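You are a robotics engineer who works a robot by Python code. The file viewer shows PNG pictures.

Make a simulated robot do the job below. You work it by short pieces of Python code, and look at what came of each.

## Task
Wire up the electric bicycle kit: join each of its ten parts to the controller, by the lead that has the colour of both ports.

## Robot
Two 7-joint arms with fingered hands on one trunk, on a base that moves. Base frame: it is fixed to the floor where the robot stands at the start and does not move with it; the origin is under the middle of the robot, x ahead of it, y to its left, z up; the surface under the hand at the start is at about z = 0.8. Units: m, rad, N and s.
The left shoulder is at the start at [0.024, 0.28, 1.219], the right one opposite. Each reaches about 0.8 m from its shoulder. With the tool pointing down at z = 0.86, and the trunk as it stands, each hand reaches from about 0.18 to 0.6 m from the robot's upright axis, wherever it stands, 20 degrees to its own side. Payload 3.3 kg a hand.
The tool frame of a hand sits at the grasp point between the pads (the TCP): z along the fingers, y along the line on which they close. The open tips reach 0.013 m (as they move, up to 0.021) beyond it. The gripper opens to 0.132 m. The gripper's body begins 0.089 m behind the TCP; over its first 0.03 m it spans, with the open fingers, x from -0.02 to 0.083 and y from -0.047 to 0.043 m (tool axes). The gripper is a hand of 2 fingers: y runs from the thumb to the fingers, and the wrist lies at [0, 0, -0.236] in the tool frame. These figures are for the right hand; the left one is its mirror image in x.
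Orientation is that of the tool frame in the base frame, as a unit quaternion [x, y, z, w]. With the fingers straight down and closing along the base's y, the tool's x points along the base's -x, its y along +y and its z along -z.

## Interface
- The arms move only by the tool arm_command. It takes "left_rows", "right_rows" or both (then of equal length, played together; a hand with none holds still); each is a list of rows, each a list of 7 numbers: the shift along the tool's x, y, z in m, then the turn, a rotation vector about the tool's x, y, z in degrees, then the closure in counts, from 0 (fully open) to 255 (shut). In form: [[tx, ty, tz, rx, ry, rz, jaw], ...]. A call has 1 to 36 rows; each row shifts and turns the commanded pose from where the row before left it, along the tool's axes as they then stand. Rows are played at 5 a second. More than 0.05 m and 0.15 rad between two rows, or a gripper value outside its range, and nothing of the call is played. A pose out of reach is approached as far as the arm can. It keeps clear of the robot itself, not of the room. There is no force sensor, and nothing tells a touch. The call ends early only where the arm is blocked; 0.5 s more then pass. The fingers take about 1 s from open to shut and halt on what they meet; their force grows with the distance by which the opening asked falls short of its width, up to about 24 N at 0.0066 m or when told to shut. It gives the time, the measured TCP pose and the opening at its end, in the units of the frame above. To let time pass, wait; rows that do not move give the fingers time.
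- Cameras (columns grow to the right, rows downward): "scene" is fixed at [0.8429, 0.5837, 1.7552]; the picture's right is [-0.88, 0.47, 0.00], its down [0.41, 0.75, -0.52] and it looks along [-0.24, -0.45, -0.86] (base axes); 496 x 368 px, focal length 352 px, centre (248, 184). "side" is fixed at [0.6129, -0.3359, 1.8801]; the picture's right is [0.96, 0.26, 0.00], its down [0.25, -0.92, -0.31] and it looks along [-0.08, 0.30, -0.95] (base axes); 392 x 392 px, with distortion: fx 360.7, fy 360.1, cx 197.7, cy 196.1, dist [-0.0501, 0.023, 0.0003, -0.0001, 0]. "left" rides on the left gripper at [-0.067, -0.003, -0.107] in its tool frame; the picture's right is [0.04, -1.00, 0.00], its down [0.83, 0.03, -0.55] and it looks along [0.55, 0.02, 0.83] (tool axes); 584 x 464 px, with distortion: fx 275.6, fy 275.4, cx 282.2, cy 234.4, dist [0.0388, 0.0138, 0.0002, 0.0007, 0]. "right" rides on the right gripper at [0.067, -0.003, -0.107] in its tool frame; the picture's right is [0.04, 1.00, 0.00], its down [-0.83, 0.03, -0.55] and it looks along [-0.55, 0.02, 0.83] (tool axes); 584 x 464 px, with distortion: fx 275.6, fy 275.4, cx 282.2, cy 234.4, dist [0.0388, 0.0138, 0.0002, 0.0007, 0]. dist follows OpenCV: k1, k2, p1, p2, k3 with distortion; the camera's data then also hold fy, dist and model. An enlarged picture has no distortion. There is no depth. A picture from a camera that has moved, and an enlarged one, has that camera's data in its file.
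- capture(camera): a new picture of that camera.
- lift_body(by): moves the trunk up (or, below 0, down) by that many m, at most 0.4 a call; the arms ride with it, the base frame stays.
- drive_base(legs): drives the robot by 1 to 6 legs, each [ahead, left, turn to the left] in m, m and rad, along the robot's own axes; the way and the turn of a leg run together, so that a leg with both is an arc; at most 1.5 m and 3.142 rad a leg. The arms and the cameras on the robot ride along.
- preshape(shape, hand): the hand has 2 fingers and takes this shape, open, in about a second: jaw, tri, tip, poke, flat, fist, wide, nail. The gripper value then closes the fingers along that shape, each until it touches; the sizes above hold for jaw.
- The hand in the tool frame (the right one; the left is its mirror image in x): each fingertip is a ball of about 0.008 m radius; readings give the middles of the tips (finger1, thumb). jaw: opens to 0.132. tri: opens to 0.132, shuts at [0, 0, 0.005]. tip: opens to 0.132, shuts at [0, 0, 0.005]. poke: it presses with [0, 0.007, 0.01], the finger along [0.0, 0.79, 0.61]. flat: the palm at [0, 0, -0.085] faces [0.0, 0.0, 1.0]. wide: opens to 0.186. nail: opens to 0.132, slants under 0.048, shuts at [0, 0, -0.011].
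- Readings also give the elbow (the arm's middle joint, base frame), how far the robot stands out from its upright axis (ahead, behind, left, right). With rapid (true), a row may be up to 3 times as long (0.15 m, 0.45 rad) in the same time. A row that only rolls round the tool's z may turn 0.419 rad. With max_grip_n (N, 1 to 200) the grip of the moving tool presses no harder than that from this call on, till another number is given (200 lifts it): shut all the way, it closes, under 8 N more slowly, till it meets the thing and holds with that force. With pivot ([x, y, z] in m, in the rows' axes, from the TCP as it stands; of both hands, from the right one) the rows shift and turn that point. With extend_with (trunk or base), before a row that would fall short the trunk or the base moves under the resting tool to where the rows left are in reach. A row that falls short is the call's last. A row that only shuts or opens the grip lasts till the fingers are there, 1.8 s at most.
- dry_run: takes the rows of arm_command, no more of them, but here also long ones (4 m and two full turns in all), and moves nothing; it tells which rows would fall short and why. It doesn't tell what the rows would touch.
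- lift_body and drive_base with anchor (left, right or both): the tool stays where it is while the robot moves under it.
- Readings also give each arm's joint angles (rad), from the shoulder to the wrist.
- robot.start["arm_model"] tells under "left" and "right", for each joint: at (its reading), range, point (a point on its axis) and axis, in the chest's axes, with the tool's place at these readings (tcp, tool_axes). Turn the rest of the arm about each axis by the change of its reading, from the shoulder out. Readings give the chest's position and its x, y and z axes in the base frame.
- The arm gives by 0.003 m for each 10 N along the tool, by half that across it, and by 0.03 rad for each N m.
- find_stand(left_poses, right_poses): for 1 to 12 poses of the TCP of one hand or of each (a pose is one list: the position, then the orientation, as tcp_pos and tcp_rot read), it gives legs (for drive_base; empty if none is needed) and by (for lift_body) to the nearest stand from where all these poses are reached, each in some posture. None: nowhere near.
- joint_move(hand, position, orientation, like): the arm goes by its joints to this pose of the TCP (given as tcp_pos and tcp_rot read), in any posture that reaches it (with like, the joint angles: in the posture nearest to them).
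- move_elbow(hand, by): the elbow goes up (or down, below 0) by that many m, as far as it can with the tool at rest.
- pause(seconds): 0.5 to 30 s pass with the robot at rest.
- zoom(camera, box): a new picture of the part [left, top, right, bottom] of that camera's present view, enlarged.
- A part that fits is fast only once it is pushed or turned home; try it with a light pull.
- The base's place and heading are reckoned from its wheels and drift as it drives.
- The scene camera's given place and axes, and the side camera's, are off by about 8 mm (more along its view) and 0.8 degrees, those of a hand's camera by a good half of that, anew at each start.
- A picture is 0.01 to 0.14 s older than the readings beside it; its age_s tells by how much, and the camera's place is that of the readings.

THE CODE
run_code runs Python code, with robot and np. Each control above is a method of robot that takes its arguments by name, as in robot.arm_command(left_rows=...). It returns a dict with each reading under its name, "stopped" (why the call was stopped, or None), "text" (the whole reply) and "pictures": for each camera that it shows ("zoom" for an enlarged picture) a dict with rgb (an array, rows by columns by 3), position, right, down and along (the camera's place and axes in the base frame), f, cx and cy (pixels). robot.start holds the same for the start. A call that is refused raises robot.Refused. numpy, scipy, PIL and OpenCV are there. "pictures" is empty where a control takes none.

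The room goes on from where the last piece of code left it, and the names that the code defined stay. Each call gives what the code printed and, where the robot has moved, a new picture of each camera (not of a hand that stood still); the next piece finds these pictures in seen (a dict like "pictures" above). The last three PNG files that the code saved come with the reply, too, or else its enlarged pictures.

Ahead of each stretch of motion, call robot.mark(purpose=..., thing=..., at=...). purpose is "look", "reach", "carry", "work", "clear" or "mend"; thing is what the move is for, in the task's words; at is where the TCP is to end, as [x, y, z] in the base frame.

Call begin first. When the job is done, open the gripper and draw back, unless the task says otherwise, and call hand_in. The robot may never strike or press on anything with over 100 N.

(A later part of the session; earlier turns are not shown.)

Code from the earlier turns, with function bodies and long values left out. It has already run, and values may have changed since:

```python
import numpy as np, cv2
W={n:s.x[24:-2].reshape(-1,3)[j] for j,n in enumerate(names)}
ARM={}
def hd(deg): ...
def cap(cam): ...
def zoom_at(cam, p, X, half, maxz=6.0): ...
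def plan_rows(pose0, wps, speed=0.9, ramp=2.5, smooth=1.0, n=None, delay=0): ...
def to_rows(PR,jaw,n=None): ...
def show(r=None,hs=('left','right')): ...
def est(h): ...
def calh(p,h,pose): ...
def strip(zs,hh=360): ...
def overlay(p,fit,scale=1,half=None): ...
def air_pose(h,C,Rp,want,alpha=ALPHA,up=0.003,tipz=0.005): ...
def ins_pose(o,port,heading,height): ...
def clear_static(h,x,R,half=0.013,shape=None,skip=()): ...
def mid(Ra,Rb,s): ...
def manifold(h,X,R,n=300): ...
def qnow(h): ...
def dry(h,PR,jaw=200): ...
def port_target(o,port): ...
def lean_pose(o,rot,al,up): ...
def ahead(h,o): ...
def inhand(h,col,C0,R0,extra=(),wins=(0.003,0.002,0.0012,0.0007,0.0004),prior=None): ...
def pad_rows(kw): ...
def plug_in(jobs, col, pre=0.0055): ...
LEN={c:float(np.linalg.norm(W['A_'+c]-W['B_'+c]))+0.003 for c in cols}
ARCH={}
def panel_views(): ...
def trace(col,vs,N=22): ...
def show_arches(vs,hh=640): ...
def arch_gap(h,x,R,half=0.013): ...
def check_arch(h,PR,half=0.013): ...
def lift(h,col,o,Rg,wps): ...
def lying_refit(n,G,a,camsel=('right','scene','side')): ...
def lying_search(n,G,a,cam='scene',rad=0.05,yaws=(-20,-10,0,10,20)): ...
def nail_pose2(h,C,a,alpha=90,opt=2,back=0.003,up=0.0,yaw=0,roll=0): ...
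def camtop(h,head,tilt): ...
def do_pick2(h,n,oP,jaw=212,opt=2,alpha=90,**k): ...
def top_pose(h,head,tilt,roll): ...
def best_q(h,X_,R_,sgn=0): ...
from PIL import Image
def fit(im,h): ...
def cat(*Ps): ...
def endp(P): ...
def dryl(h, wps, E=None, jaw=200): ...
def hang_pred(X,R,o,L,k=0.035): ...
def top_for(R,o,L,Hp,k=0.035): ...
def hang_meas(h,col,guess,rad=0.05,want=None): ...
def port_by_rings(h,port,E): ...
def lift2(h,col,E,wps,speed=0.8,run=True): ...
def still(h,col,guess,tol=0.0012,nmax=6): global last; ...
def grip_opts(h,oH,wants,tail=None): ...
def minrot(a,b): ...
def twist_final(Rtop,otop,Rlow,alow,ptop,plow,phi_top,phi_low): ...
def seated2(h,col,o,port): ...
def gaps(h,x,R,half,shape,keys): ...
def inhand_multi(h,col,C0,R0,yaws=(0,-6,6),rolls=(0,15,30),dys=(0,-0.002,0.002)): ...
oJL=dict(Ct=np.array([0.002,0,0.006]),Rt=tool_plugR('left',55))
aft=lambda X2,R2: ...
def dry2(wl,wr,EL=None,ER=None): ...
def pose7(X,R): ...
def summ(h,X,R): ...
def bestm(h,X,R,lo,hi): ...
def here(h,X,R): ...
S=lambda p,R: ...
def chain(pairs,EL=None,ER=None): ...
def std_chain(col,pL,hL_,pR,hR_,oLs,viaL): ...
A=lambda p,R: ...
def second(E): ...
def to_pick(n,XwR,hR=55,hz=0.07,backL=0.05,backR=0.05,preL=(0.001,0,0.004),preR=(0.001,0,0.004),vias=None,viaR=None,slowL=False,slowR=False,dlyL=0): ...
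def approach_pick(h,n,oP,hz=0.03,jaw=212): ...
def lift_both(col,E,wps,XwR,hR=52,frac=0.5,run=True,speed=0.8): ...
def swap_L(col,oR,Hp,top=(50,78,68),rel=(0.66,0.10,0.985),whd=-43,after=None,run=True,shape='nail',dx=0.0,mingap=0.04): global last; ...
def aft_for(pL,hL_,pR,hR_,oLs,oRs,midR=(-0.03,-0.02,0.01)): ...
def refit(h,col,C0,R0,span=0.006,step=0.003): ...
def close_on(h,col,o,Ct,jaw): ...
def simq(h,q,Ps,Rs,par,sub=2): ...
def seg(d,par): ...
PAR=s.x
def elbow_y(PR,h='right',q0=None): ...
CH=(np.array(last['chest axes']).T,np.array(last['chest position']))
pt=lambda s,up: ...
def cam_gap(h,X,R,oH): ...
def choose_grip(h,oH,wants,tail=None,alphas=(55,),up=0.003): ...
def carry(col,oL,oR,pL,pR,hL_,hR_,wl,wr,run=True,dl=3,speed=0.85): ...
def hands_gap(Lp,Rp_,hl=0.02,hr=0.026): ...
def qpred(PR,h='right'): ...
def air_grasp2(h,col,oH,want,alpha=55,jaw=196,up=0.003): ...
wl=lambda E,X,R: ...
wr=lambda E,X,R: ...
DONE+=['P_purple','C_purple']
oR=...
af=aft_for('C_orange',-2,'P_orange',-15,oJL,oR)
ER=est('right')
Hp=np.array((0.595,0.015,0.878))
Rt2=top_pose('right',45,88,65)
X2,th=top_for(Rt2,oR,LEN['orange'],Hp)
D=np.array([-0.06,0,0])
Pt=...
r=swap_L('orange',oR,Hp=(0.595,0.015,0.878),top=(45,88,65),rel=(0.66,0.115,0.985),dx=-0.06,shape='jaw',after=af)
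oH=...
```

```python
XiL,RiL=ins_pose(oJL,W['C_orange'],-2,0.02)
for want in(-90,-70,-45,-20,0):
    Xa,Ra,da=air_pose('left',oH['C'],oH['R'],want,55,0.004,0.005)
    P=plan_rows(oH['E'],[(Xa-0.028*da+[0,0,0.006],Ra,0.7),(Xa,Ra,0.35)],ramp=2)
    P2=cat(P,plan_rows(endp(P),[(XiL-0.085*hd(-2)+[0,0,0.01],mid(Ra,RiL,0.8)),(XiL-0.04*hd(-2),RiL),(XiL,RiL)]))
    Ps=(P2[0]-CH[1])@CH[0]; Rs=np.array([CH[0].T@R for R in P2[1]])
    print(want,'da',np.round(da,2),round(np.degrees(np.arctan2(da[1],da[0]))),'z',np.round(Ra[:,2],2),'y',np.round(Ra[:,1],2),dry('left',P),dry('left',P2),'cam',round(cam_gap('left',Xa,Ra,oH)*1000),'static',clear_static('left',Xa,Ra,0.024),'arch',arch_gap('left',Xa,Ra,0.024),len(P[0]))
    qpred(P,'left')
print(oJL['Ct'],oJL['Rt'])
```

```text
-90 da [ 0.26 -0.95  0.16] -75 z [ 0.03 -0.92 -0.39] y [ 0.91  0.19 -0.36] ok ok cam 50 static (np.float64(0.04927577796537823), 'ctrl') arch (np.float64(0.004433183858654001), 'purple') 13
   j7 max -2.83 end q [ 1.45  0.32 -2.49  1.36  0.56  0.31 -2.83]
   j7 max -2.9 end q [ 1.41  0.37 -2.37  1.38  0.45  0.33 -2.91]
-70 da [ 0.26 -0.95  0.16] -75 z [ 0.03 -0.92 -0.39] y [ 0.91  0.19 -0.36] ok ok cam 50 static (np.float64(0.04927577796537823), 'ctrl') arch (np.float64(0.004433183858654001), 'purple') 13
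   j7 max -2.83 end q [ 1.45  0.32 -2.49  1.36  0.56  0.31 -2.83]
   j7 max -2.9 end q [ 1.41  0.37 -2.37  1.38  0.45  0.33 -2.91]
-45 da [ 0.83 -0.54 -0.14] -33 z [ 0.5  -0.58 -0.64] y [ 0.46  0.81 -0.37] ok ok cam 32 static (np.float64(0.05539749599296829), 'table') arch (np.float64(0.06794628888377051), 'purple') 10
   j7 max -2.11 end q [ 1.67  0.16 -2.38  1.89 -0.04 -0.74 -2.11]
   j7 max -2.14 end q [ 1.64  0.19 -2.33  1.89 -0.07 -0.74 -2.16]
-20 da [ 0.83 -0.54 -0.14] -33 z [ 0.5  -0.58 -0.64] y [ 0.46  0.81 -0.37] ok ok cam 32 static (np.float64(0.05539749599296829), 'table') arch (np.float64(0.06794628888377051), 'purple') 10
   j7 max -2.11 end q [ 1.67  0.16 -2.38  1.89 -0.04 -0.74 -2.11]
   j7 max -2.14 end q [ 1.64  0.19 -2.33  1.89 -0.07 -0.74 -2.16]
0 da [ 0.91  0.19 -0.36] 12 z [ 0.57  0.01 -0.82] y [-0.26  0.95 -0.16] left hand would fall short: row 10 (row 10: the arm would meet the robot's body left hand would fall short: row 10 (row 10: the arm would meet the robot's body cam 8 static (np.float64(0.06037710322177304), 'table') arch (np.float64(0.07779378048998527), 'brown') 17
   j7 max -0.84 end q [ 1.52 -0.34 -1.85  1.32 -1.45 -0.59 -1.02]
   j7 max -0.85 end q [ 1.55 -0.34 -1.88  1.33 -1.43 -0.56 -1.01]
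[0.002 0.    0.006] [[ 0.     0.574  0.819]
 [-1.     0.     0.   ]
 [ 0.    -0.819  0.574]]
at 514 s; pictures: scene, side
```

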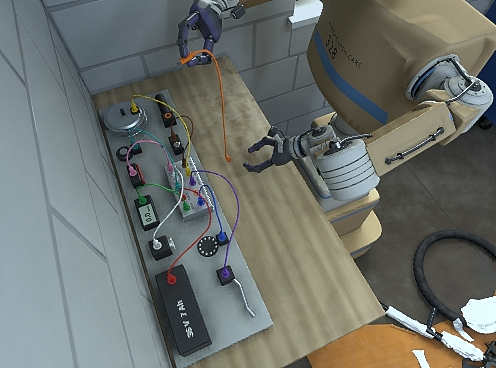

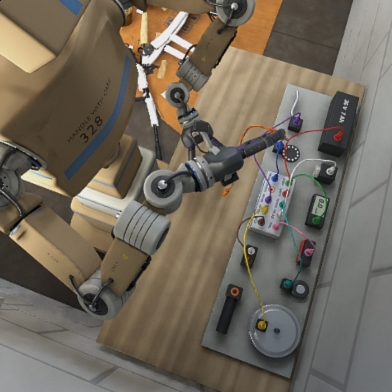

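```python
oH=still('left','orange',oH['C'])
if oH is not None:
    oL=air_grasp2('left','orange',oH,-45,55,up=0.004)
    if oL is not None:
        Image.fromarray(oL['im']).save('a.png'); print(oL['closed']); show()
```

```text
hanging orange score 0.76 [0.603 0.01  0.868] vs guess [ 1. -0. -1.] tilt [-19.1 -13.5] flat 13 123 126 sd [ 0.3  0.1  0.4  2.8  5.  10.2]
hanging orange score 0.76 [0.603 0.01  0.868] vs guess [-0. -0.  0.] tilt [-19.  -13.5] flat 13 122 126 sd [0.3 0.1 0.4 2.7 5.1 9.9]
left in tool [3.  1.5 4.8] alpha 53.3 out 1.0 ahead/below [-1.4  2.1] fit 115 116
nudge [-0.3  1.5 -2.5] width 0.0107 [[0.0005, 0.0129, 0.0046], [-0.0002, -0.0101, 0.0032]]
left in tool [1.6 1.5 4.5] alpha 53.5 out -0.8 ahead/below [-0.4  1.6] fit 87 92
True
left [0.6015, 0.0177, 0.8758] w 0.0107 tips [[0.0005, 0.0129, 0.0046], [-0.0002, -0.0101, 0.0032]] q [1.527, 0.319, -2.164, 1.906, -0.136, -0.698, -2.337] elb [0.5062, 0.3821, 1.1854]
right [0.6682, 0.0048, 1.2724] w 0.009 tips [[0.0003, 0.0112, 0.0046], [-0.0001, -0.0108, 0.0041]] q [1.192, 0.407, -0.579, 2.016, -0.911, -0.553, 1.991] elb [0.4198, -0.343, 1.1308]
t 518.1
at 518 s; pictures: scene, left, side, a.png
```

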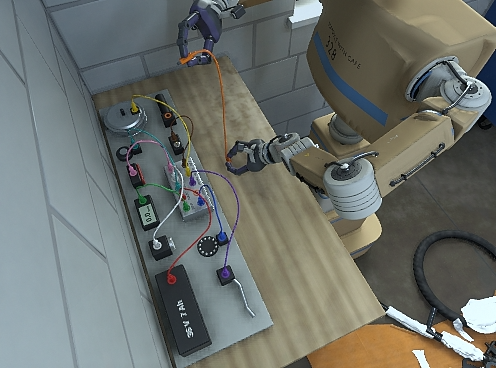

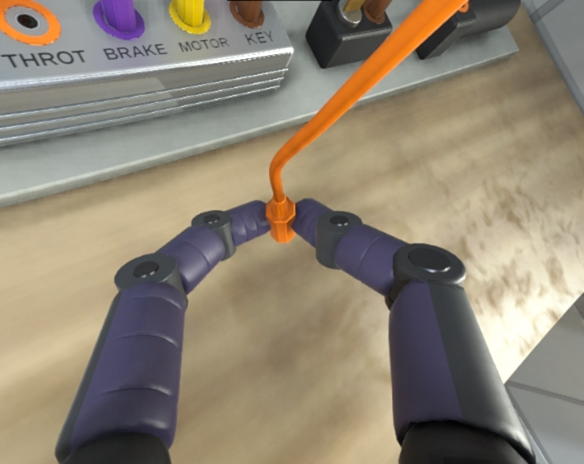

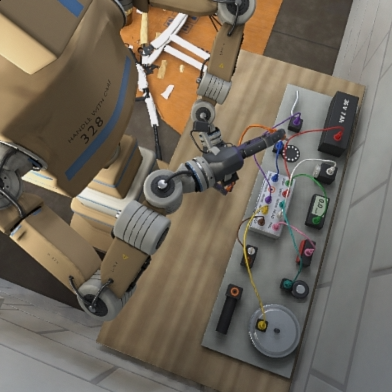

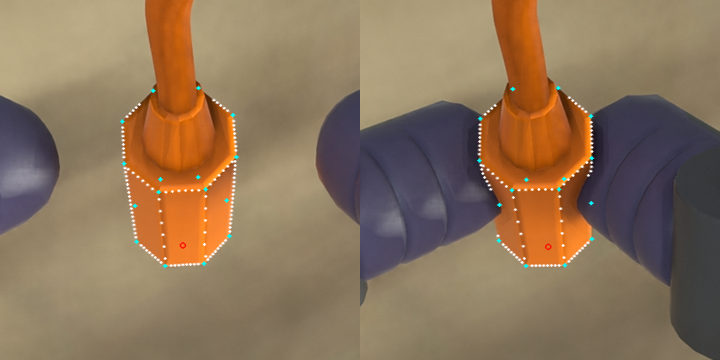

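```python
oR=inhand('right','orange',oR['Ct'],oR['Rt'])
vs=panel_views()
print(np.round(ARCH['yellow'],3)[8:]); print(np.round(ARCH['brown'],3)[::3])
def wl(E,X,R): return [(np.array([0.615,0.04,0.897]),mid(E[1],R,0.55),0.7),(X-0.085*hd(-2)+[0,0,0.0],mid(E[1],R,0.95),0.6),(X-0.04*hd(-2),R,0.4)]
for hR_ in(-10,-16,-22):
    def wr(E,X,R): return [(np.array([0.655,-0.11,1.20]),mid(E[1],R,0.3)),(np.array([0.645,-0.205,1.07]),mid(E[1],R,0.7)),(X-0.035*hd(hR_)+[0,0.008,0.055],R,0.7)]
    print('heading',hR_); carry('orange',oL,oR,'C_orange','P_orange',-2,hR_,wl,wr,run=False,dl=0)
    XiR,RiR=ins_pose(oR,W['P_orange'],hR_,0.02); ER=est('right'); P=plan_rows(ER,wr(ER,XiR,RiR)+[(XiR,RiR,0.5)],speed=0.85); qpred(P)
for hL_ in(-8,-5,-2,1):
    Xs,Rs_=ins_pose(oL,W['C_orange'],hL_,-0.010)
    print(hL_,[clear_static('left',Xs,Rs_,0.0135,skip=(s,)) for s in('C_blue','C_purple')],arch_gap('left',Xs,Rs_))
```

```text
right in tool [-1.8  0.1  4.4] alpha 52.4 out 0.3 ahead/below [-1.1  1.6] fit 89 93
[[ 0.68  -0.123  0.96 ]
 [ 0.682 -0.142  0.96 ]
 [ 0.687 -0.162  0.961]
 [ 0.694 -0.18   0.962]
 [ 0.702 -0.198  0.963]
 [ 0.712 -0.216  0.963]
 [ 0.722 -0.233  0.963]
 [ 0.734 -0.249  0.962]
 [ 0.745 -0.265  0.958]
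 [ 0.756 -0.281  0.953]
 [ 0.766 -0.296  0.945]
 [ 0.774 -0.31   0.933]
 [ 0.78  -0.32   0.917]
 [ 0.783 -0.326  0.898]]
[[ 0.723 -0.046  0.888]
 [ 0.712 -0.049  0.921]
 [ 0.683 -0.066  0.937]
 [ 0.662 -0.093  0.949]
 [ 0.66  -0.128  0.954]
 [ 0.686 -0.152  0.944]
 [ 0.706 -0.163  0.916]
 [ 0.711 -0.164  0.88 ]]
heading -10
rows 22 hands gap 177 18 L (9, 'C_purple', 22) R (36, 'throt', 22) span [0.39 0.38 0.35 0.33 0.31 0.3  0.31 0.31 0.31 0.31 0.32 0.32]
left arch gap -9 purple 20 end -8
right arch gap 35 yellow 20 end 37
elbow y [-0.348 -0.37  -0.396 -0.409 -0.401 -0.397 -0.269 -0.264 -0.315 -0.378 -0.4  ] min -0.409
right hand would fall short: row 10 (row 10: joint 5, 7 at its end (1 is at the shoulder); short by 0.008 m and 0.052 rad; another posture of the arm reaches the last pose; with extend_with the robot 
   j7 max 3.0 end q [ 0.64  0.68 -0.84  1.85 -0.4  -1.17  3.  ]
   j7 max 3.0 end q [ 0.57  0.64 -0.76  1.85 -0.33 -1.18  2.87]
heading -16
rows 23 hands gap 155 19 L (9, 'C_purple', 23) R (36, 'throt', 23) span [0.39 0.38 0.35 0.33 0.31 0.3  0.31 0.31 0.31 0.31 0.31 0.32]
left arch gap -10 purple 20 end -8
right arch gap 29 yellow 21 end 33
elbow y [-0.348 -0.368 -0.391 -0.402 -0.392 -0.313 -0.24  -0.279 -0.328 -0.358 -0.387 -0.391] min -0.403
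right hand would fall short: row 11 (row 11: joint 5, 7 at its end (1 is at the shoulder); short by 0.025 m and 0.122 rad; another posture of the arm reaches the last pose; with extend_with the robot 
   j7 max 3.0 end q [ 0.67  0.64 -0.91  1.83 -0.29 -1.29  3.  ]
   j7 max 3.0 end q [ 0.64  0.62 -0.88  1.84 -0.21 -1.29  2.9 ]
heading -22
rows 23 hands gap 133 19 L (9, 'C_purple', 23) R (36, 'throt', 23) span [0.39 0.38 0.35 0.33 0.31 0.3  0.31 0.31 0.3  0.31 0.31 0.32]
left arch gap -10 purple 20 end -8
right arch gap 23 yellow 21 end 29
elbow y [-0.348 -0.367 -0.388 -0.396 -0.379 -0.308 -0.331 -0.361 -0.361 -0.363 -0.378 -0.38 ] min -0.396
every row is in reach
left 
   j7 max 2.97 end q [ 0.71  0.59 -0.99  1.8  -0.14 -1.4   2.97]
   j7 max 3.0 end q [ 0.7   0.59 -1.    1.8  -0.07 -1.4   2.91]
-8 [(np.float64(0.0028071759426100927), 'C_purple'), (np.float64(-0.0012694804626583994), 'C_blue')] (np.float64(-0.008326725638928655), 'purple')
-5 [(np.float64(0.0018654473572154336), 'C_purple'), (np.float64(0.000245696215692438), 'C_blue')] (np.float64(-0.0041780378670168965), 'purple')
-2 [(np.float64(0.0006548887584388336), 'C_purple'), (np.float64(0.0017572246827153044), 'C_blue')] (np.float64(-0.0006531119809657041), 'purple')
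1 [(np.float64(-0.0006713147538864438), 'C_purple'), (np.float64(0.0029368906257984783), 'C_blue')] (np.float64(0.0027524965485412837), 'purple')
at 518 s; pictures: scene, side, 2685_zoom.png, 2686_zoom.png, 2687_zoom.png
```

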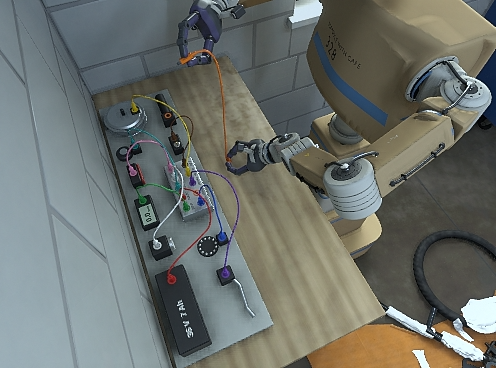

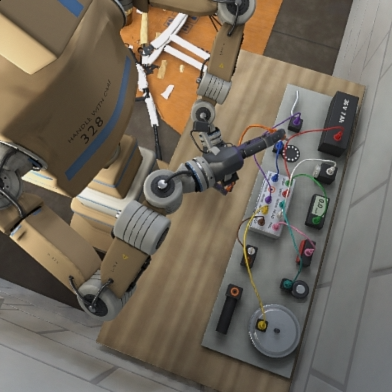

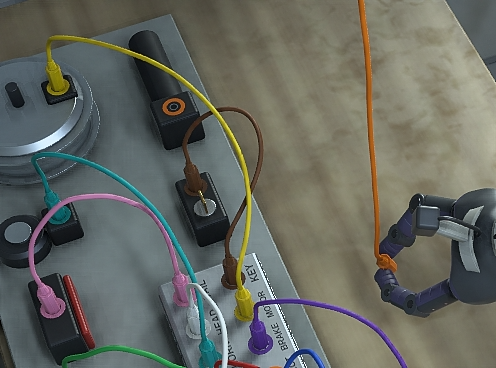

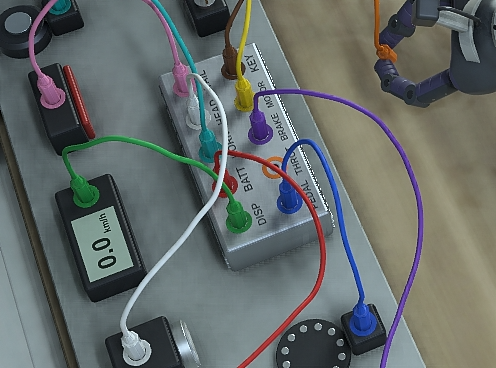

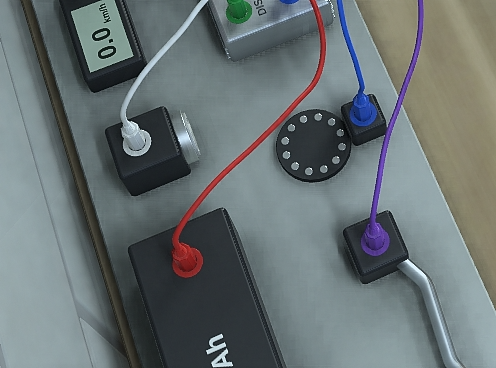

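```python
for hR_ in(-60,-50,-40,-30,-22,-10,0,15,30,45):
    for hgt in(0.02,-0.015):
        X_,R_=ins_pose(oR,W['P_orange'],hR_,hgt); Q,mg,El=manifold('right',X_,R_,400)
        s=(Q[:,6]>0)&(El[:,1]>-0.40)
        if s.any():
            k=np.where(s)[0][mg[s].argmax()]; s2=(Q[:,6]>0)
            print(hR_,hgt,'best',np.round(Q[k],2),round(mg[k],2),np.round(El[k],3),'elbow y range',np.round([El[s2,1].min(),El[s2,1].max()],3),'z',np.round([El[s2,2].min(),El[s2,2].max()],2),clear_static('right',X_,R_)[1],round(clear_static('right',X_,R_)[0]*1000),round(arch_gap('right',X_,R_)[0]*1000),arch_gap('right',X_,R_)[1])
        else: print(hR_,hgt,'none',len(Q), np.round(El[:,1].max(),3) if len(Q) else '')
```

```text
-60 0.02 best [ 1.01  0.19 -1.41  1.22  0.66 -1.86  2.85] 0.15 [ 0.411 -0.271  1.061] elbow y range [-0.276 -0.218] z [1.06 1.07] throt 36 -7 yellow
-60 -0.015 best [ 0.93  0.03 -1.43  0.91  1.15 -1.7   2.44] 0.31 [ 0.403 -0.224  1.042] elbow y range [-0.263 -0.178] z [1.04 1.04] throt 1 -11 brown
-50 0.02 best [ 0.98  0.3  -1.44  1.42  0.71 -1.79  2.75] 0.22 [ 0.399 -0.303  1.057] elbow y range [-0.31  -0.266] z [1.05 1.07] throt 36 6 yellow
-50 -0.015 best [ 0.91  0.19 -1.49  1.2   1.12 -1.67  2.42] 0.34 [ 0.394 -0.27   1.037] elbow y range [-0.301 -0.122] z [1.   1.04] throt 1 7 brown
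-40 0.02 best [ 0.92  0.41 -1.4   1.58  0.68 -1.67  2.66] 0.33 [ 0.381 -0.333  1.049] elbow y range [-0.34  -0.121] z [0.99 1.05] throt 36 15 yellow
-40 -0.015 best [ 0.85  0.33 -1.43  1.43  0.97 -1.56  2.43] 0.44 [ 0.375 -0.31   1.029] elbow y range [-0.334 -0.121] z [0.98 1.04] throt 1 23 brown
-30 0.02 best [ 0.81  0.46 -1.3   1.67  0.91 -1.52  2.28] 0.49 [ 0.358 -0.344  1.03 ] elbow y range [-0.364 -0.121] z [0.97 1.04] throt 36 24 yellow
-30 -0.015 best [ 0.72  0.43 -1.25  1.59  0.85 -1.4   2.32] 0.61 [ 0.344 -0.334  1.012] elbow y range [-0.362 -0.121] z [0.96 1.04] throt 1 29 brown
-22 0.02 best [ 0.59  0.44 -0.99  1.76  0.81 -1.36  2.03] 0.65 [ 0.32  -0.339  0.997] elbow y range [-0.38  -0.122] z [0.96 1.03] throt 36 29 yellow
-22 -0.015 best [ 0.54  0.44 -0.98  1.68  0.68 -1.25  2.17] 0.75 [ 0.309 -0.338  0.989] elbow y range [-0.382 -0.122] z [0.95 1.04] throt 1 36 brown
-10 0.02 best [ 0.3   0.29 -0.41  1.86  0.22 -1.2   1.93] 0.66 [ 0.265 -0.304  0.954] elbow y range [-0.4   -0.126] z [0.94 1.03] throt 36 37 yellow
-10 -0.015 best [ 0.3   0.36 -0.5   1.77  0.19 -1.09  2.07] 0.74 [ 0.26  -0.321  0.959] elbow y range [-0.408 -0.126] z [0.94 1.04] throt 1 48 brown
0 0.02 best [ 0.3   0.34 -0.17  1.85 -0.51 -1.08  2.33] 0.66 [ 0.262 -0.324  0.96 ] elbow y range [-0.42  -0.132] z [0.94 1.04] throt 36 46 yellow
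0 -0.015 best [ 0.27  0.39 -0.29  1.77 -0.31 -0.96  2.26] 0.74 [ 0.252 -0.334  0.961] elbow y range [-0.429 -0.132] z [0.94 1.06] throt 1 58 brown
15 0.02 best [ 0.38  0.47 -0.09  1.74 -0.93 -0.78  2.49] 0.51 [ 0.275 -0.361  0.984] elbow y range [-0.454 -0.149] z [0.96 1.09] throt 36 57 yellow
15 -0.015 best [ 0.31  0.43 -0.1   1.66 -0.78 -0.73  2.32] 0.68 [ 0.262 -0.351  0.972] elbow y range [-0.453 -0.147] z [0.95 1.1 ] throt 1 68 yellow
30 0.02 best [ 0.51  0.61 -0.19  1.55 -1.05 -0.43  2.43] 0.41 [ 0.292 -0.397  1.018] elbow y range [-0.468 -0.16 ] z [0.98 1.16] throt 36 63 yellow
30 -0.015 best [ 0.48  0.64 -0.3   1.48 -0.9  -0.35  2.36] 0.57 [ 0.284 -0.4    1.016] elbow y range [-0.46  -0.158] z [0.97 1.15] throt 1 71 yellow
45 0.02 best [ 0.7   0.61 -0.22  1.2  -1.25 -0.21  2.14] 0.22 [ 0.327 -0.399  1.047] elbow y range [-0.46  -0.174] z [1.03 1.2 ] throt 36 57 yellow
45 -0.015 best [ 0.68  0.63 -0.34  1.13 -1.12 -0.12  2.08] 0.34 [ 0.323 -0.4    1.044] elbow y range [-0.451 -0.192] z [1.01 1.18] throt 1 71 yellow
at 518 s; pictures: none, as the robot has not moved
```

```python
ER=est('right'); EL=est('left')
def qpath(PR,h='right'):
    Ps=(PR[0]-CH[1])@CH[0]; Rs=np.array([CH[0].T@R for R in PR[1]]); res_=[]
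    for par in([0,0,0,0],PAR):
        q=qnow(h); J=[];El=[]
        for i in range(1,len(Ps)): q,e=simq(h,q,Ps[i-1:i+1],Rs[i-1:i+1],par); J.append(q.copy()); El.append(e[-1]@CH[0].T+CH[1])
        J=np.array(J); lo,hi=ARM[h]['rng'].T; res_.append((round(np.minimum(J-lo,hi-J).min(),2),round(J[:,6].max(),2),round(np.array(El)[:,1].min(),3),np.round(J[-1],2)))
    return res_
for hR_ in(-24,-30):
  XiR,RiR=ins_pose(oR,W['P_orange'],hR_,0.02)
  for (p1,s1,p2,s2) in [((0.655,-0.11,1.20),0.3,(0.645,-0.205,1.07),0.7),((0.68,-0.10,1.19),0.35,(0.67,-0.20,1.07),0.72),((0.69,-0.09,1.19),0.25,(0.675,-0.19,1.07),0.6),((0.69,-0.08,1.18),0.45,(0.675,-0.19,1.06),0.85),((0.70,-0.08,1.17),0.2,(0.68,-0.19,1.06),0.55)]:
    P=plan_rows(ER,[(np.array(p1),mid(ER[1],RiR,s1)),(np.array(p2),mid(ER[1],RiR,s2)),(XiR-0.03*hd(hR_)+[0,0.0,0.055],mid(ER[1],RiR,0.97),0.7),(XiR,RiR,0.5)],speed=0.85)
    t=dry('right',P,255); g=min(arch_gap('right',x,R) for x,R in zip(*P))
    print(hR_,p1,s1,p2,s2,t[:80],qpath(P),round(g[0]*1000),g[1])
print(robot.dry_run(right_rows=to_rows(P,255))['text'])
```

```text
-24 (0.655, -0.11, 1.2) 0.3 (0.645, -0.205, 1.07) 0.7 ok [(np.float64(0.07), np.float64(2.93), np.float64(-0.393), array([ 0.73,  0.58, -1.03,  1.79, -0.05, -1.43,  2.93])), (np.float64(0.06), np.float64(2.95), np.float64(-0.395), array([ 0.72,  0.57, -1.04,  1.79,  0.06, -1.43,  2.85]))] 22 yellow
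-24 (0.68, -0.1, 1.19) 0.35 (0.67, -0.2, 1.07) 0.72 ok [(np.float64(0.22), np.float64(2.58), np.float64(-0.418), array([ 0.69,  0.54, -1.08,  1.78,  0.43, -1.43,  2.51])), (np.float64(0.22), np.float64(2.49), np.float64(-0.419), array([ 0.66,  0.48, -1.09,  1.75,  0.77, -1.41,  2.19]))] 22 yellow
-24 (0.69, -0.09, 1.19) 0.25 (0.675, -0.19, 1.07) 0.6 ok [(np.float64(0.04), np.float64(2.02), np.float64(-0.367), array([ 0.43,  0.02, -0.56,  1.67,  1.23, -1.08,  1.17])), (np.float64(0.0), np.float64(2.04), np.float64(-0.383), array([ 0.38, -0.15, -0.36,  1.69,  1.16, -0.96,  0.98]))] 22 yellow
-24 (0.69, -0.08, 1.18) 0.45 (0.675, -0.19, 1.06) 0.85 ok [(np.float64(0.23), np.float64(2.78), np.float64(-0.383), array([ 0.71,  0.57, -1.05,  1.79,  0.14, -1.43,  2.78])), (np.float64(0.25), np.float64(2.75), np.float64(-0.384), array([ 0.71,  0.56, -1.06,  1.79,  0.2 , -1.43,  2.72]))] 22 yellow
-24 (0.7, -0.08, 1.17) 0.2 (0.68, -0.19, 1.06) 0.55 ok [(np.float64(0.06), np.float64(1.97), np.float64(-0.364), array([ 0.4 , -0.07, -0.45,  1.68,  1.19, -1.01,  1.06])), (np.float64(0.0), np.float64(1.97), np.float64(-0.385), array([ 0.39, -0.1 , -0.42,  1.68,  1.18, -1.  ,  1.03]))] 22 yellow
-30 (0.655, -0.11, 1.2) 0.3 (0.645, -0.205, 1.07) 0.7 right hand would fall short: row 9, 10, 11, 12, 13, 14, 15, 16, 17, 18, 19 (row  [(np.float64(0.0), np.float64(3.0), np.float64(-0.469), array([ 0.73,  0.28, -1.18,  1.55,  1.45, -1.41,  1.63])), (np.float64(0.0), np.float64(3.0), np.float64(-0.431), array([-1.15, -0.4 , -2.57,  0.03,  1.47, -2.01, -3.  ]))] 15 yellow
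-30 (0.68, -0.1, 1.19) 0.35 (0.67, -0.2, 1.07) 0.72 ok [(np.float64(0.08), np.float64(2.33), np.float64(-0.396), array([ 0.76,  0.33, -1.25,  1.58,  1.38, -1.46,  1.77])), (np.float64(0.0), np.float64(2.16), np.float64(-0.363), array([ 0.42, -0.26, -0.31,  1.61,  1.24, -0.82,  0.92]))] 15 yellow
-30 (0.69, -0.09, 1.19) 0.25 (0.675, -0.19, 1.07) 0.6 right hand would fall short: row 16, 17, 18, 19 (row 16: the arm would meet the  [(np.float64(0.02), np.float64(2.01), np.float64(-0.362), array([ 0.42, -0.22, -0.36,  1.6 ,  1.27, -0.86,  0.96])), (np.float64(0.0), np.float64(2.02), np.float64(-0.377), array([ 0.42, -0.25, -0.33,  1.61,  1.25, -0.84,  0.94]))] 15 yellow
-30 (0.69, -0.08, 1.18) 0.45 (0.675, -0.19, 1.06) 0.85 ok [(np.float64(0.18), np.float64(2.63), np.float64(-0.378), array([ 0.8 ,  0.5 , -1.25,  1.71,  0.59, -1.52,  2.55])), (np.float64(0.17), np.float64(2.51), np.float64(-0.374), array([ 0.81,  0.45, -1.31,  1.66,  0.97, -1.52,  2.22]))] 15 yellow
-30 (0.7, -0.08, 1.17) 0.2 (0.68, -0.19, 1.06) 0.55 right hand would fall short: row 17, 18, 19 (row 17: the arm would meet the robo [(np.float64(0.04), np.float64(1.97), np.float64(-0.361), array([ 0.41, -0.27, -0.3 ,  1.61,  1.24, -0.82,  0.92])), (np.float64(0.0), np.float64(1.97), np.float64(-0.378), array([ 0.42, -0.24, -0.33,  1.6 ,  1.26, -0.84,  0.94]))] 15 yellow
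right hand would fall short: row 17, 18, 19 (row 17: the arm would meet the robot's body; short by 0.013 m and 0.087 rad; another posture of the arm reaches the last pose; with extend_with the robot looks for a place from which the rows are in reach)
right fingertips at the last pose, as now bent (base frame): [[0.689, -0.267, 0.895], [0.7, -0.248, 0.896]]
at 518 s; pictures: scene, side
```

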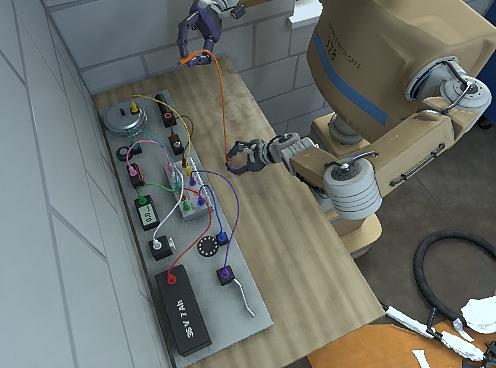

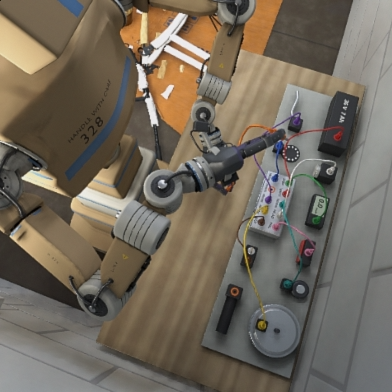

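```python
hR_=-24; hL_=-3
def wl(E,X,R): return [(np.array([0.615,0.04,0.893]),mid(E[1],R,0.55),0.7),(X-0.085*hd(hL_)+[0,0,-0.003],mid(E[1],R,0.95),0.6),(X-0.04*hd(hL_)+[0,0,-0.003],R,0.4)]
def wr(E,X,R): return [(np.array([0.69,-0.08,1.18]),mid(E[1],R,0.45)),(np.array([0.675,-0.19,1.06]),mid(E[1],R,0.85)),(X-0.03*hd(hR_)+[0,0.0,0.055],mid(E[1],R,0.97),0.7)]
hv=carry('orange',oL,oR,'C_orange','P_orange',hL_,hR_,wl,wr,run=True,dl=0)
if hv: hL,hR=hv
```

```text
rows 23 hands gap 136 17 L (9, 'C_purple', 23) R (36, 'throt', 23) span [0.39 0.38 0.36 0.33 0.32 0.3  0.29 0.3  0.3  0.31 0.32 0.32]
left arch gap -10 purple 20 end -8
right arch gap 22 yellow 21 end 28
elbow y [-0.345 -0.346 -0.342 -0.334 -0.351 -0.356 -0.356 -0.361 -0.376 -0.384 -0.377 -0.373] min -0.384
every row is in reach
left 
left [0.7291, 0.0601, 0.8993] w 0.0107 tips [[0.0005, 0.0129, 0.0046], [-0.0002, -0.0101, 0.0032]] q [1.564, -0.115, -2.04, 1.358, -1.059, -0.866, -1.646] elb [0.4996, 0.2538, 1.2006]
right [0.6919, -0.2558, 0.897] w 0.009 tips [[0.0003, 0.0112, 0.0046], [-0.0001, -0.0108, 0.0041]] q [0.714, 0.572, -1.098, 1.803, 0.262, -1.44, 2.697] elb [0.3327, -0.3701, 1.0302]
t 524.0
[0.574, 0.304, 0.336, 0.489]
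C_orange ring n 184 rms 0.028 s 1.0053 vs map [-0.31  0.42  0.86]
left in tool [1.85 1.51 4.57] alpha 53.1 out -1.4 fit 76 83 sd [ 0.05  0.15  0.36  3.5   4.46 10.7 ] tilt [ 0.3 -0.7] tip-port [ 0.66 -0.53 18.84]
P_orange ring n 167 rms 0.034 s 1.0089 vs map [-0.02  0.25  1.41]
right in tool [-1.6   0.06  4.44] alpha 51.9 out -0.5 fit 80 86 sd [ 0.11  0.08  0.35  2.88  3.36 12.27] tilt [0.7 0.6] tip-port [ 0.96  0.93 17.46]
at 524 s; pictures: scene, right, left, side, a.png
```

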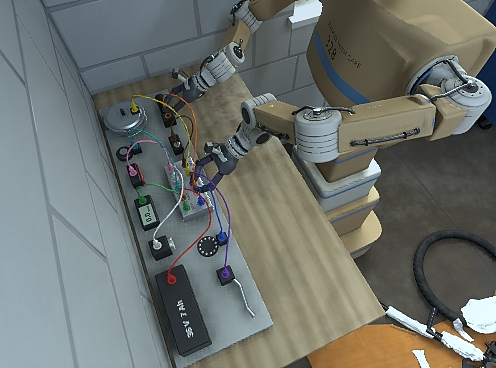

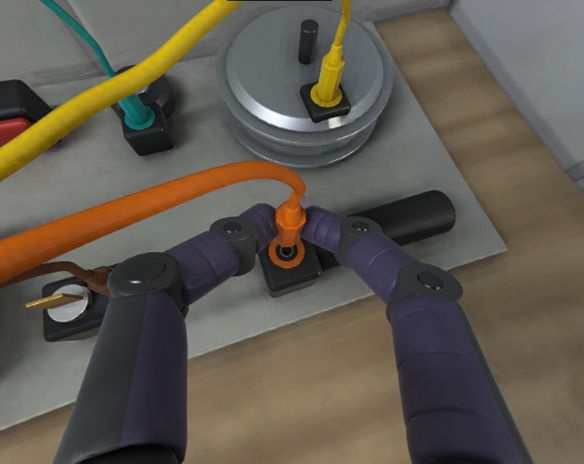

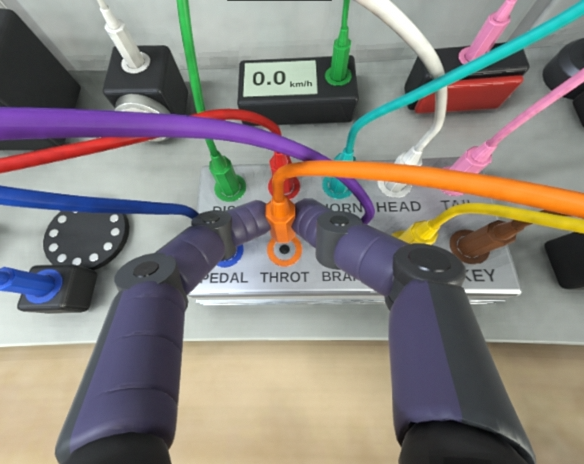

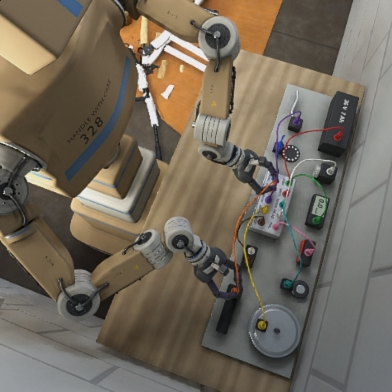

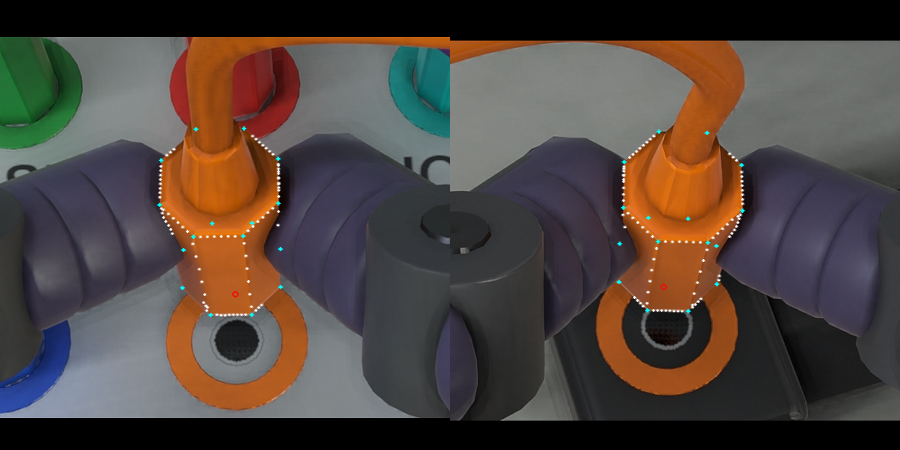

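```python
ok=plug_in({'left':(hL,'C_orange',hL_),'right':(hR,'P_orange',hR_)},'orange'); print(ok); show()
if ok:
    i1=seated2('left','orange',hL,'C_orange'); i2=seated2('right','orange',hR,'P_orange')
    Image.fromarray(np.hstack([i1,i2])).save('b.png')
```

```text
left in tool [1.7 1.6 4.6] alpha 51.3 out -0.5 ahead/below [-0.4  1.6] fit 73 85
  entered? C_orange off [-0.4 -1.4  1. ] slip 0.2 tilt [2.  0.9]
right in tool [-1.3 -0.   4.3] alpha 50.2 out -1.2 ahead/below [-1.   1.1] fit 88 92
  entered? P_orange off [-0.2 -0.7  1.6] slip 0.3 tilt [2.  0.5]
  moved left [ 0.7  1.6 -8.9]
C_orange gap mm 2.03 fit 45 48 rings 0 tilt [-0.5  1. ]
  moved right [-0.1  1.2 -8.9]
P_orange gap mm 1.3 fit 90 92 rings 0 tilt [ 2.5 -1.1]
True
left [0.729, 0.0603, 0.8689] w 0.0105 tips [[0.0005, 0.0129, 0.0046], [-0.0002, -0.0101, 0.0032]] q [1.499, -0.145, -2.114, 1.281, -0.955, -0.876, -1.705] elb [0.4946, 0.247, 1.184]
right [0.691, -0.2561, 0.8687] w 0.0092 tips [[0.0003, 0.0112, 0.0046], [-0.0001, -0.0108, 0.0041]] q [0.689, 0.553, -1.162, 1.717, 0.387, -1.354, 2.628] elb [0.3259, -0.3643, 1.0222]
t 526.9
left in tool [-0.1  1.6  2.5] alpha 50.6 out -0.6 ahead/below [-0.9 -1.1] fit 44 49
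no ring; base-map [-0.1  0.3  2.2]
right in tool [-0.5  0.1  3.8] alpha 49.3 out -0.1 ahead/below [-0.9  0.1] fit 89 92
no ring; base-map [ 0.3 -0.1  1.7]
at 527 s; pictures: scene, right, left, side, a.png, b.png
```

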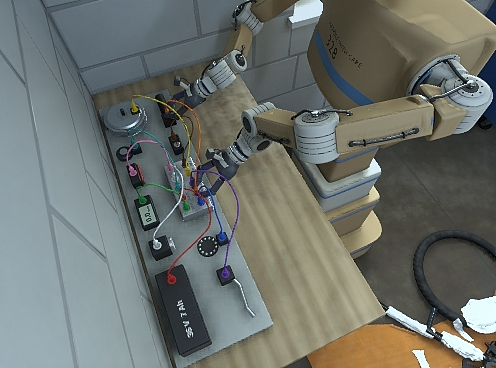

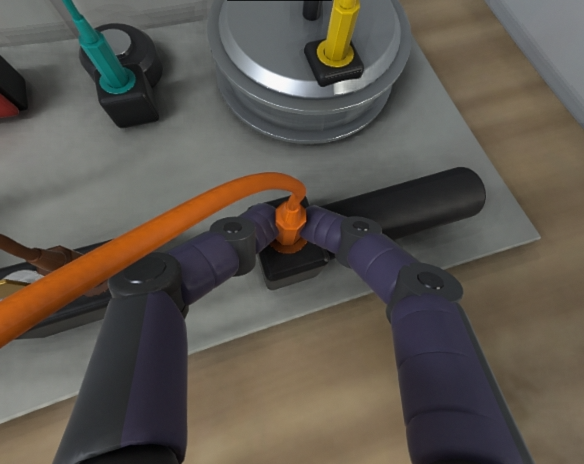

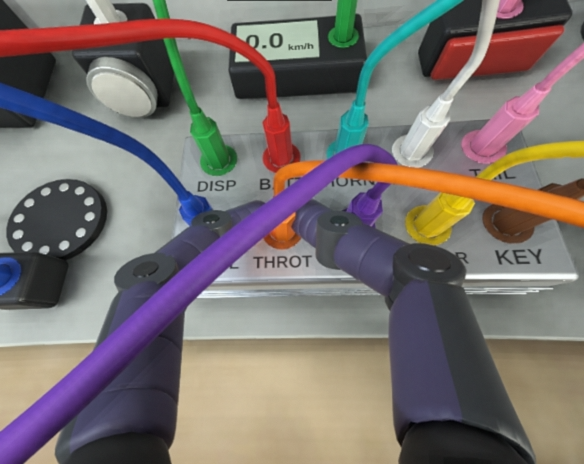

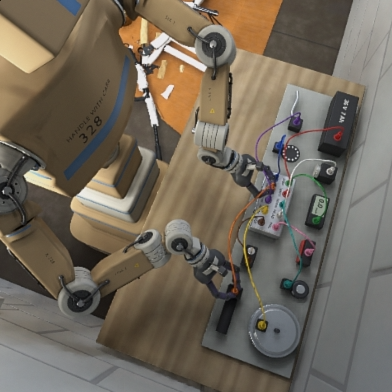

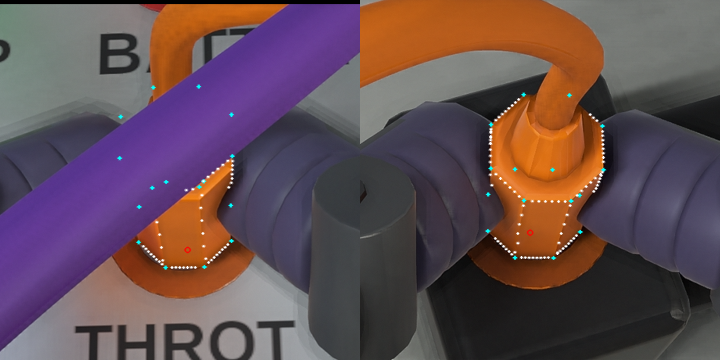

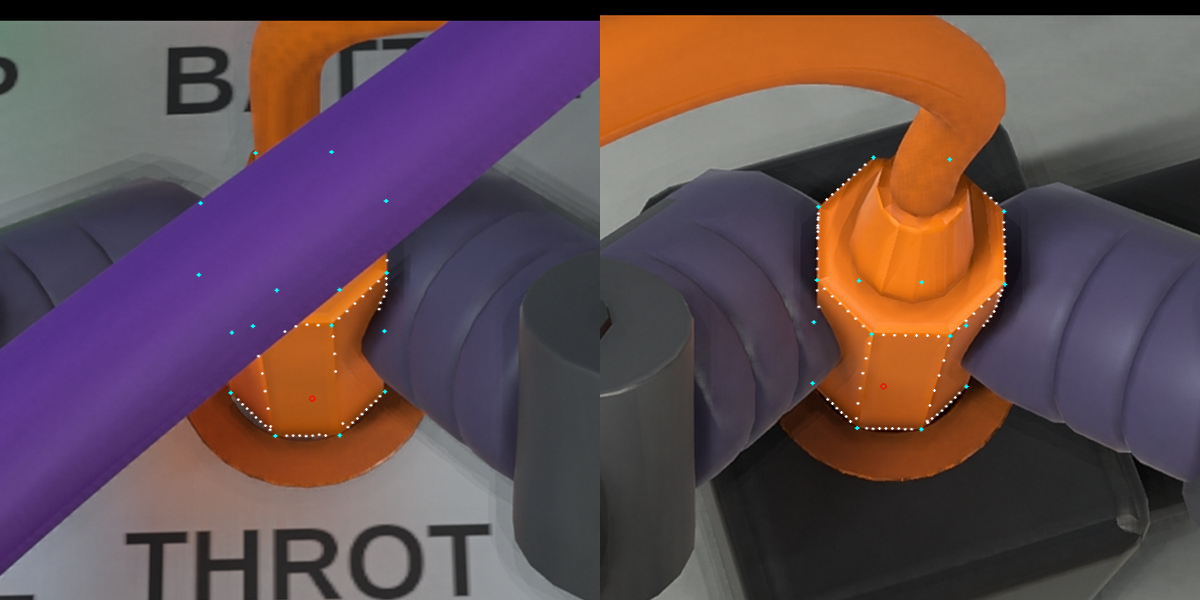

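```python
ims=[]
for h,pn in(('left','C_orange'),('right','P_orange')):
    E=est(h); p=calh(cap(h),h,E); z=calh(zoom_at(h,p,W[pn]+[-0.003,0,0.002],0.013),h,E)
    ims.append(np.clip((z['rgb']/255.)**0.6*255,0,255).astype(np.uint8))
Image.fromarray(strip(ims,600)).save('a.png')
vs=panel_views()
for c in('orange','purple'): trace(c,vs)
Image.fromarray(show_arches(vs,800)).save('b.png')
print(np.round(ARCH['orange'],3))
EL=est('left'); ER=est('right'); print(arch_gap('left',*EL),arch_gap('right',*ER),clear_static('left',*EL,0.0115))
```

```text
orange cost 12 apex [ 0.643 -0.145  0.961] quarter [0.691 0.002 0.945] mid [ 0.642 -0.105  0.959] 3q [ 0.662 -0.201  0.954]
purple cost 22 apex [0.673 0.09  0.953] quarter [0.686 0.074 0.952] mid [0.658 0.181 0.93 ] 3q [0.717 0.259 0.926]
[[ 0.732  0.061  0.888]
 [ 0.728  0.057  0.907]
 [ 0.72   0.047  0.923]
 [ 0.711  0.034  0.934]
 [ 0.701  0.018  0.941]
 [ 0.691  0.002  0.945]
 [ 0.68  -0.015  0.947]
 [ 0.67  -0.032  0.949]
 [ 0.66  -0.049  0.952]
 [ 0.652 -0.067  0.954]
 [ 0.645 -0.086  0.957]
 [ 0.642 -0.105  0.959]
 [ 0.641 -0.125  0.96 ]
 [ 0.643 -0.145  0.961]
 [ 0.647 -0.164  0.96 ]
 [ 0.654 -0.183  0.958]
 [ 0.662 -0.201  0.954]
 [ 0.671 -0.217  0.948]
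 [ 0.678 -0.233  0.938]
 [ 0.685 -0.246  0.924]
 [ 0.69  -0.255  0.907]
 [ 0.693 -0.258  0.888]]
(np.float64(0.005120463021260598), 'purple') (np.float64(0.014287172683053838), 'orange') (np.float64(0.0024429048844302), 'C_blue')
at 527 s; pictures: a.png, b.png
```

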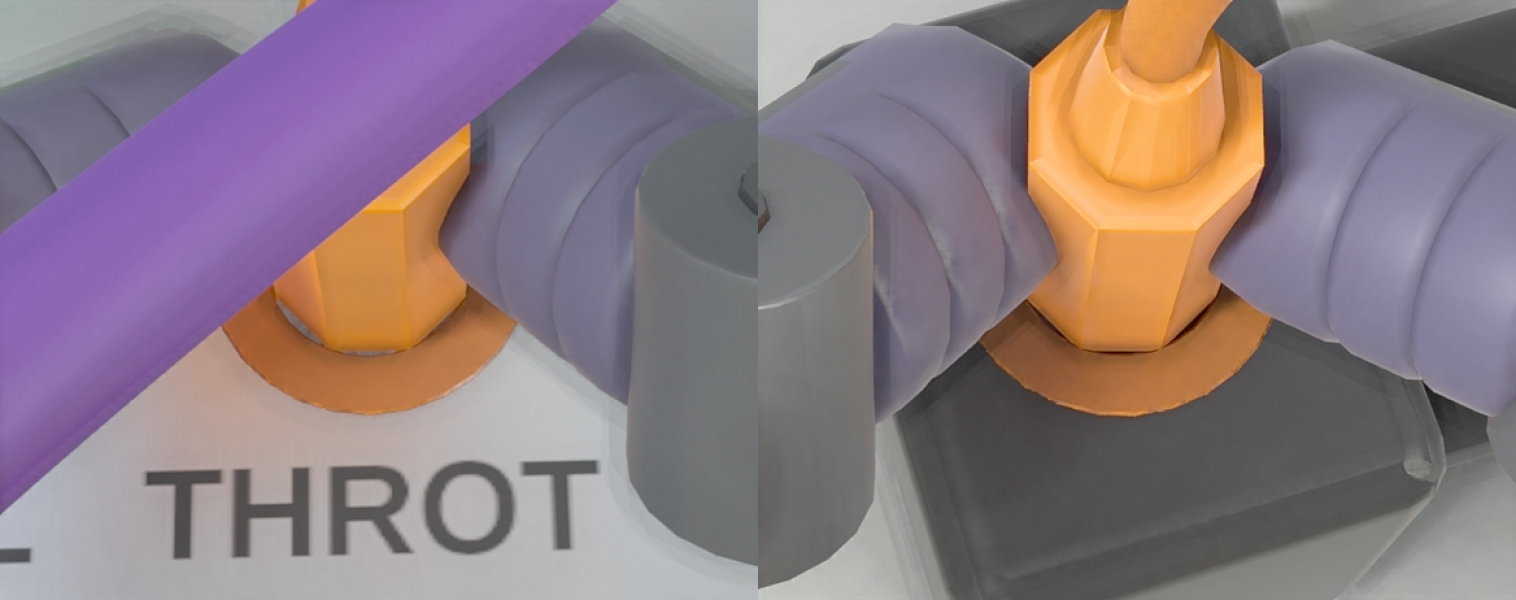

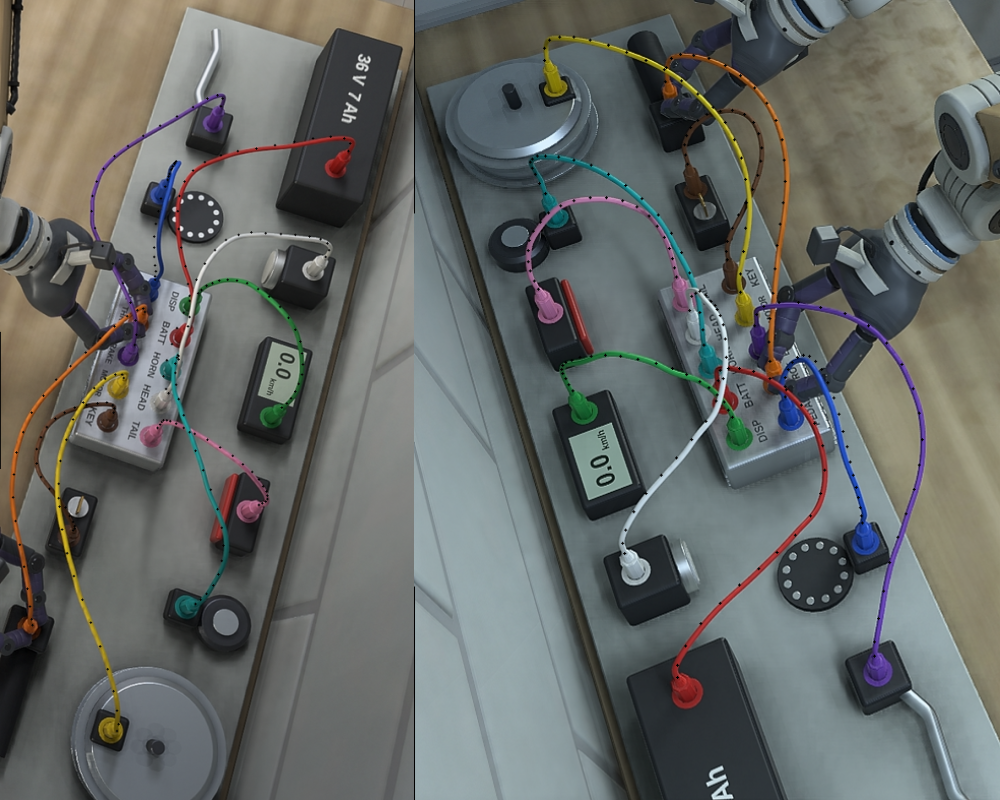

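```python
DONE+=['C_orange','P_orange']
EL=est('left'); ER=est('right')
preL=np.array([0.001,0.0007,0.004]); preR=np.array([0.001,0,0.004])
EL_=(EL[0]+preL,EL[1]); ER_=(ER[0]+preR,ER[1]); dL=-hd(hL_); dR=-hd(hR_)
Lp=plan_rows(EL_,[(EL_[0]+0.02*dL+[0,0,0.002],EL[1],0.25),(EL_[0]+0.06*dL+[0,0,0.010],EL[1],0.6),(np.array([0.615,0.075,0.895]),camtop('left',-5,52)),(np.array([0.555,0.14,0.96]),camtop('left',-5,52))],speed=0.8)
print('L',dry('left',Lp),qpath(Lp,'left'))
print([(round(a*1000),b) for a,b in [arch_gap('left',x,R,0.016) for x,R in zip(*Lp)]])
print([(round(a*1000),b) for a,b in [clear_static('left',x,R,0.016,skip=('C_orange',)) for x,R in zip(*Lp)]])
cands={}
for name,w in {
 'a':[((0.615,-0.20,0.905),-8,54),((0.575,-0.12,0.95),20,52)],
 'b':[((0.615,-0.21,0.905),-5,50),((0.57,-0.14,0.95),22,48)],
 'c':[((0.62,-0.22,0.905),-10,48),((0.575,-0.17,0.95),10,42)],
 'd':[((0.615,-0.20,0.905),0,56),((0.575,-0.10,0.94),30,56)],
 'e':[((0.62,-0.21,0.905),-12,50),((0.58,-0.13,0.94),5,48)]}.items():
    P=plan_rows(ER_,[(ER_[0]+0.02*dR+[0,0,0.004],ER[1],0.35),(ER_[0]+0.05*dR+[0,0,0.014],ER[1],0.7)]+[(np.array(p),camtop('right',a,b)) for p,a,b in w],speed=0.8); cands[name]=P
    print(name,dry('right',P)[:100],qpath(P)); print('   ',[round(arch_gap('right',x,R,0.02)[0]*1000) for x,R in zip(*P)])
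```

```text
L left hand would fall short: row 10, 11 (row 10: joint 6, 7 at its end (1 is at the shoulder) [(np.float64(0.0), np.float64(-0.11), np.float64(0.18), array([ 2.07, -0.4 , -2.28,  2.38, -1.47, -0.6 , -0.11])), (np.float64(0.0), np.float64(-0.11), np.float64(0.18), array([ 2.  , -0.4 , -2.21,  2.38, -1.47, -0.58, -0.11]))]
[(2, 'purple'), (3, 'purple'), (7, 'purple'), (15, 'purple'), (22, 'purple'), (28, 'purple'), (40, 'purple'), (49, 'purple'), (56, 'purple'), (67, 'purple'), (80, 'purple'), (85, 'purple')]
[(-2, 'C_blue'), (0, 'C_blue'), (4, 'C_purple'), (10, 'C_purple'), (14, 'ctrl'), (30, 'ctrl'), (58, 'ctrl'), (91, 'ctrl'), (112, 'table'), (132, 'table'), (145, 'table'), (149, 'table')]
a right hand would fall short: row 10, 11, 12 (row 10: the arm would meet the robot's body [(np.float64(0.0), np.float64(2.74), np.float64(-0.42), array([-0.05, -0.4 , -0.14,  2.37,  0.29, -1.5 ,  0.77])), (np.float64(0.15), np.float64(2.69), np.float64(-0.414), array([ 0.01, -0.2 , -0.34,  2.37,  0.64, -1.5 ,  0.72]))]
    [14, 16, 16, 24, 32, 36, 44, 49, 48, 48, 46, 47, 48]
b ok [(np.float64(0.04), np.float64(2.7), np.float64(-0.399), array([ 0.04, -0.36, -0.08,  2.37,  0.32, -1.67,  0.73])), (np.float64(0.14), np.float64(2.61), np.float64(-0.395), array([ 0.15,  0.04, -0.46,  2.37,  0.94, -1.67,  0.69]))]
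    [14, 16, 16, 25, 32, 36, 44, 50, 52, 53, 53, 54, 55]
c ok [(np.float64(0.16), np.float64(2.68), np.float64(-0.394), array([ 0.2 ,  0.16, -0.43,  2.35,  0.45, -1.75,  1.37])), (np.float64(0.17), np.float64(2.61), np.float64(-0.39), array([ 0.59,  0.54, -1.08,  2.34,  1.25, -1.77,  1.3 ]))]
    [14, 15, 16, 23, 30, 33, 38, 46, 50, 53, 58, 60]
d ok [(np.float64(0.05), np.float64(2.95), np.float64(-0.439), array([ 0.44,  0.68, -0.63,  2.3 , -0.85, -0.9 ,  2.95])), (np.float64(0.0), np.float64(3.0), np.float64(-0.442), array([ 0.65,  0.82, -0.96,  2.3 , -0.62, -0.89,  3.  ]))]
    [14, 16, 17, 25, 33, 37, 45, 51, 53, 51, 47, 46, 46, 47]
e ok [(np.float64(0.19), np.float64(2.7), np.float64(-0.396), array([ 0.52,  0.54, -1.07,  2.32,  0.47, -1.58,  2.13])), (np.float64(0.2), np.float64(2.61), np.float64(-0.394), array([ 0.75,  0.59, -1.4 ,  2.31,  0.83, -1.59,  2.05]))]
    [14, 16, 16, 23, 30, 33, 39, 45, 47, 51, 52]
at 527 s; pictures: scene, side
```

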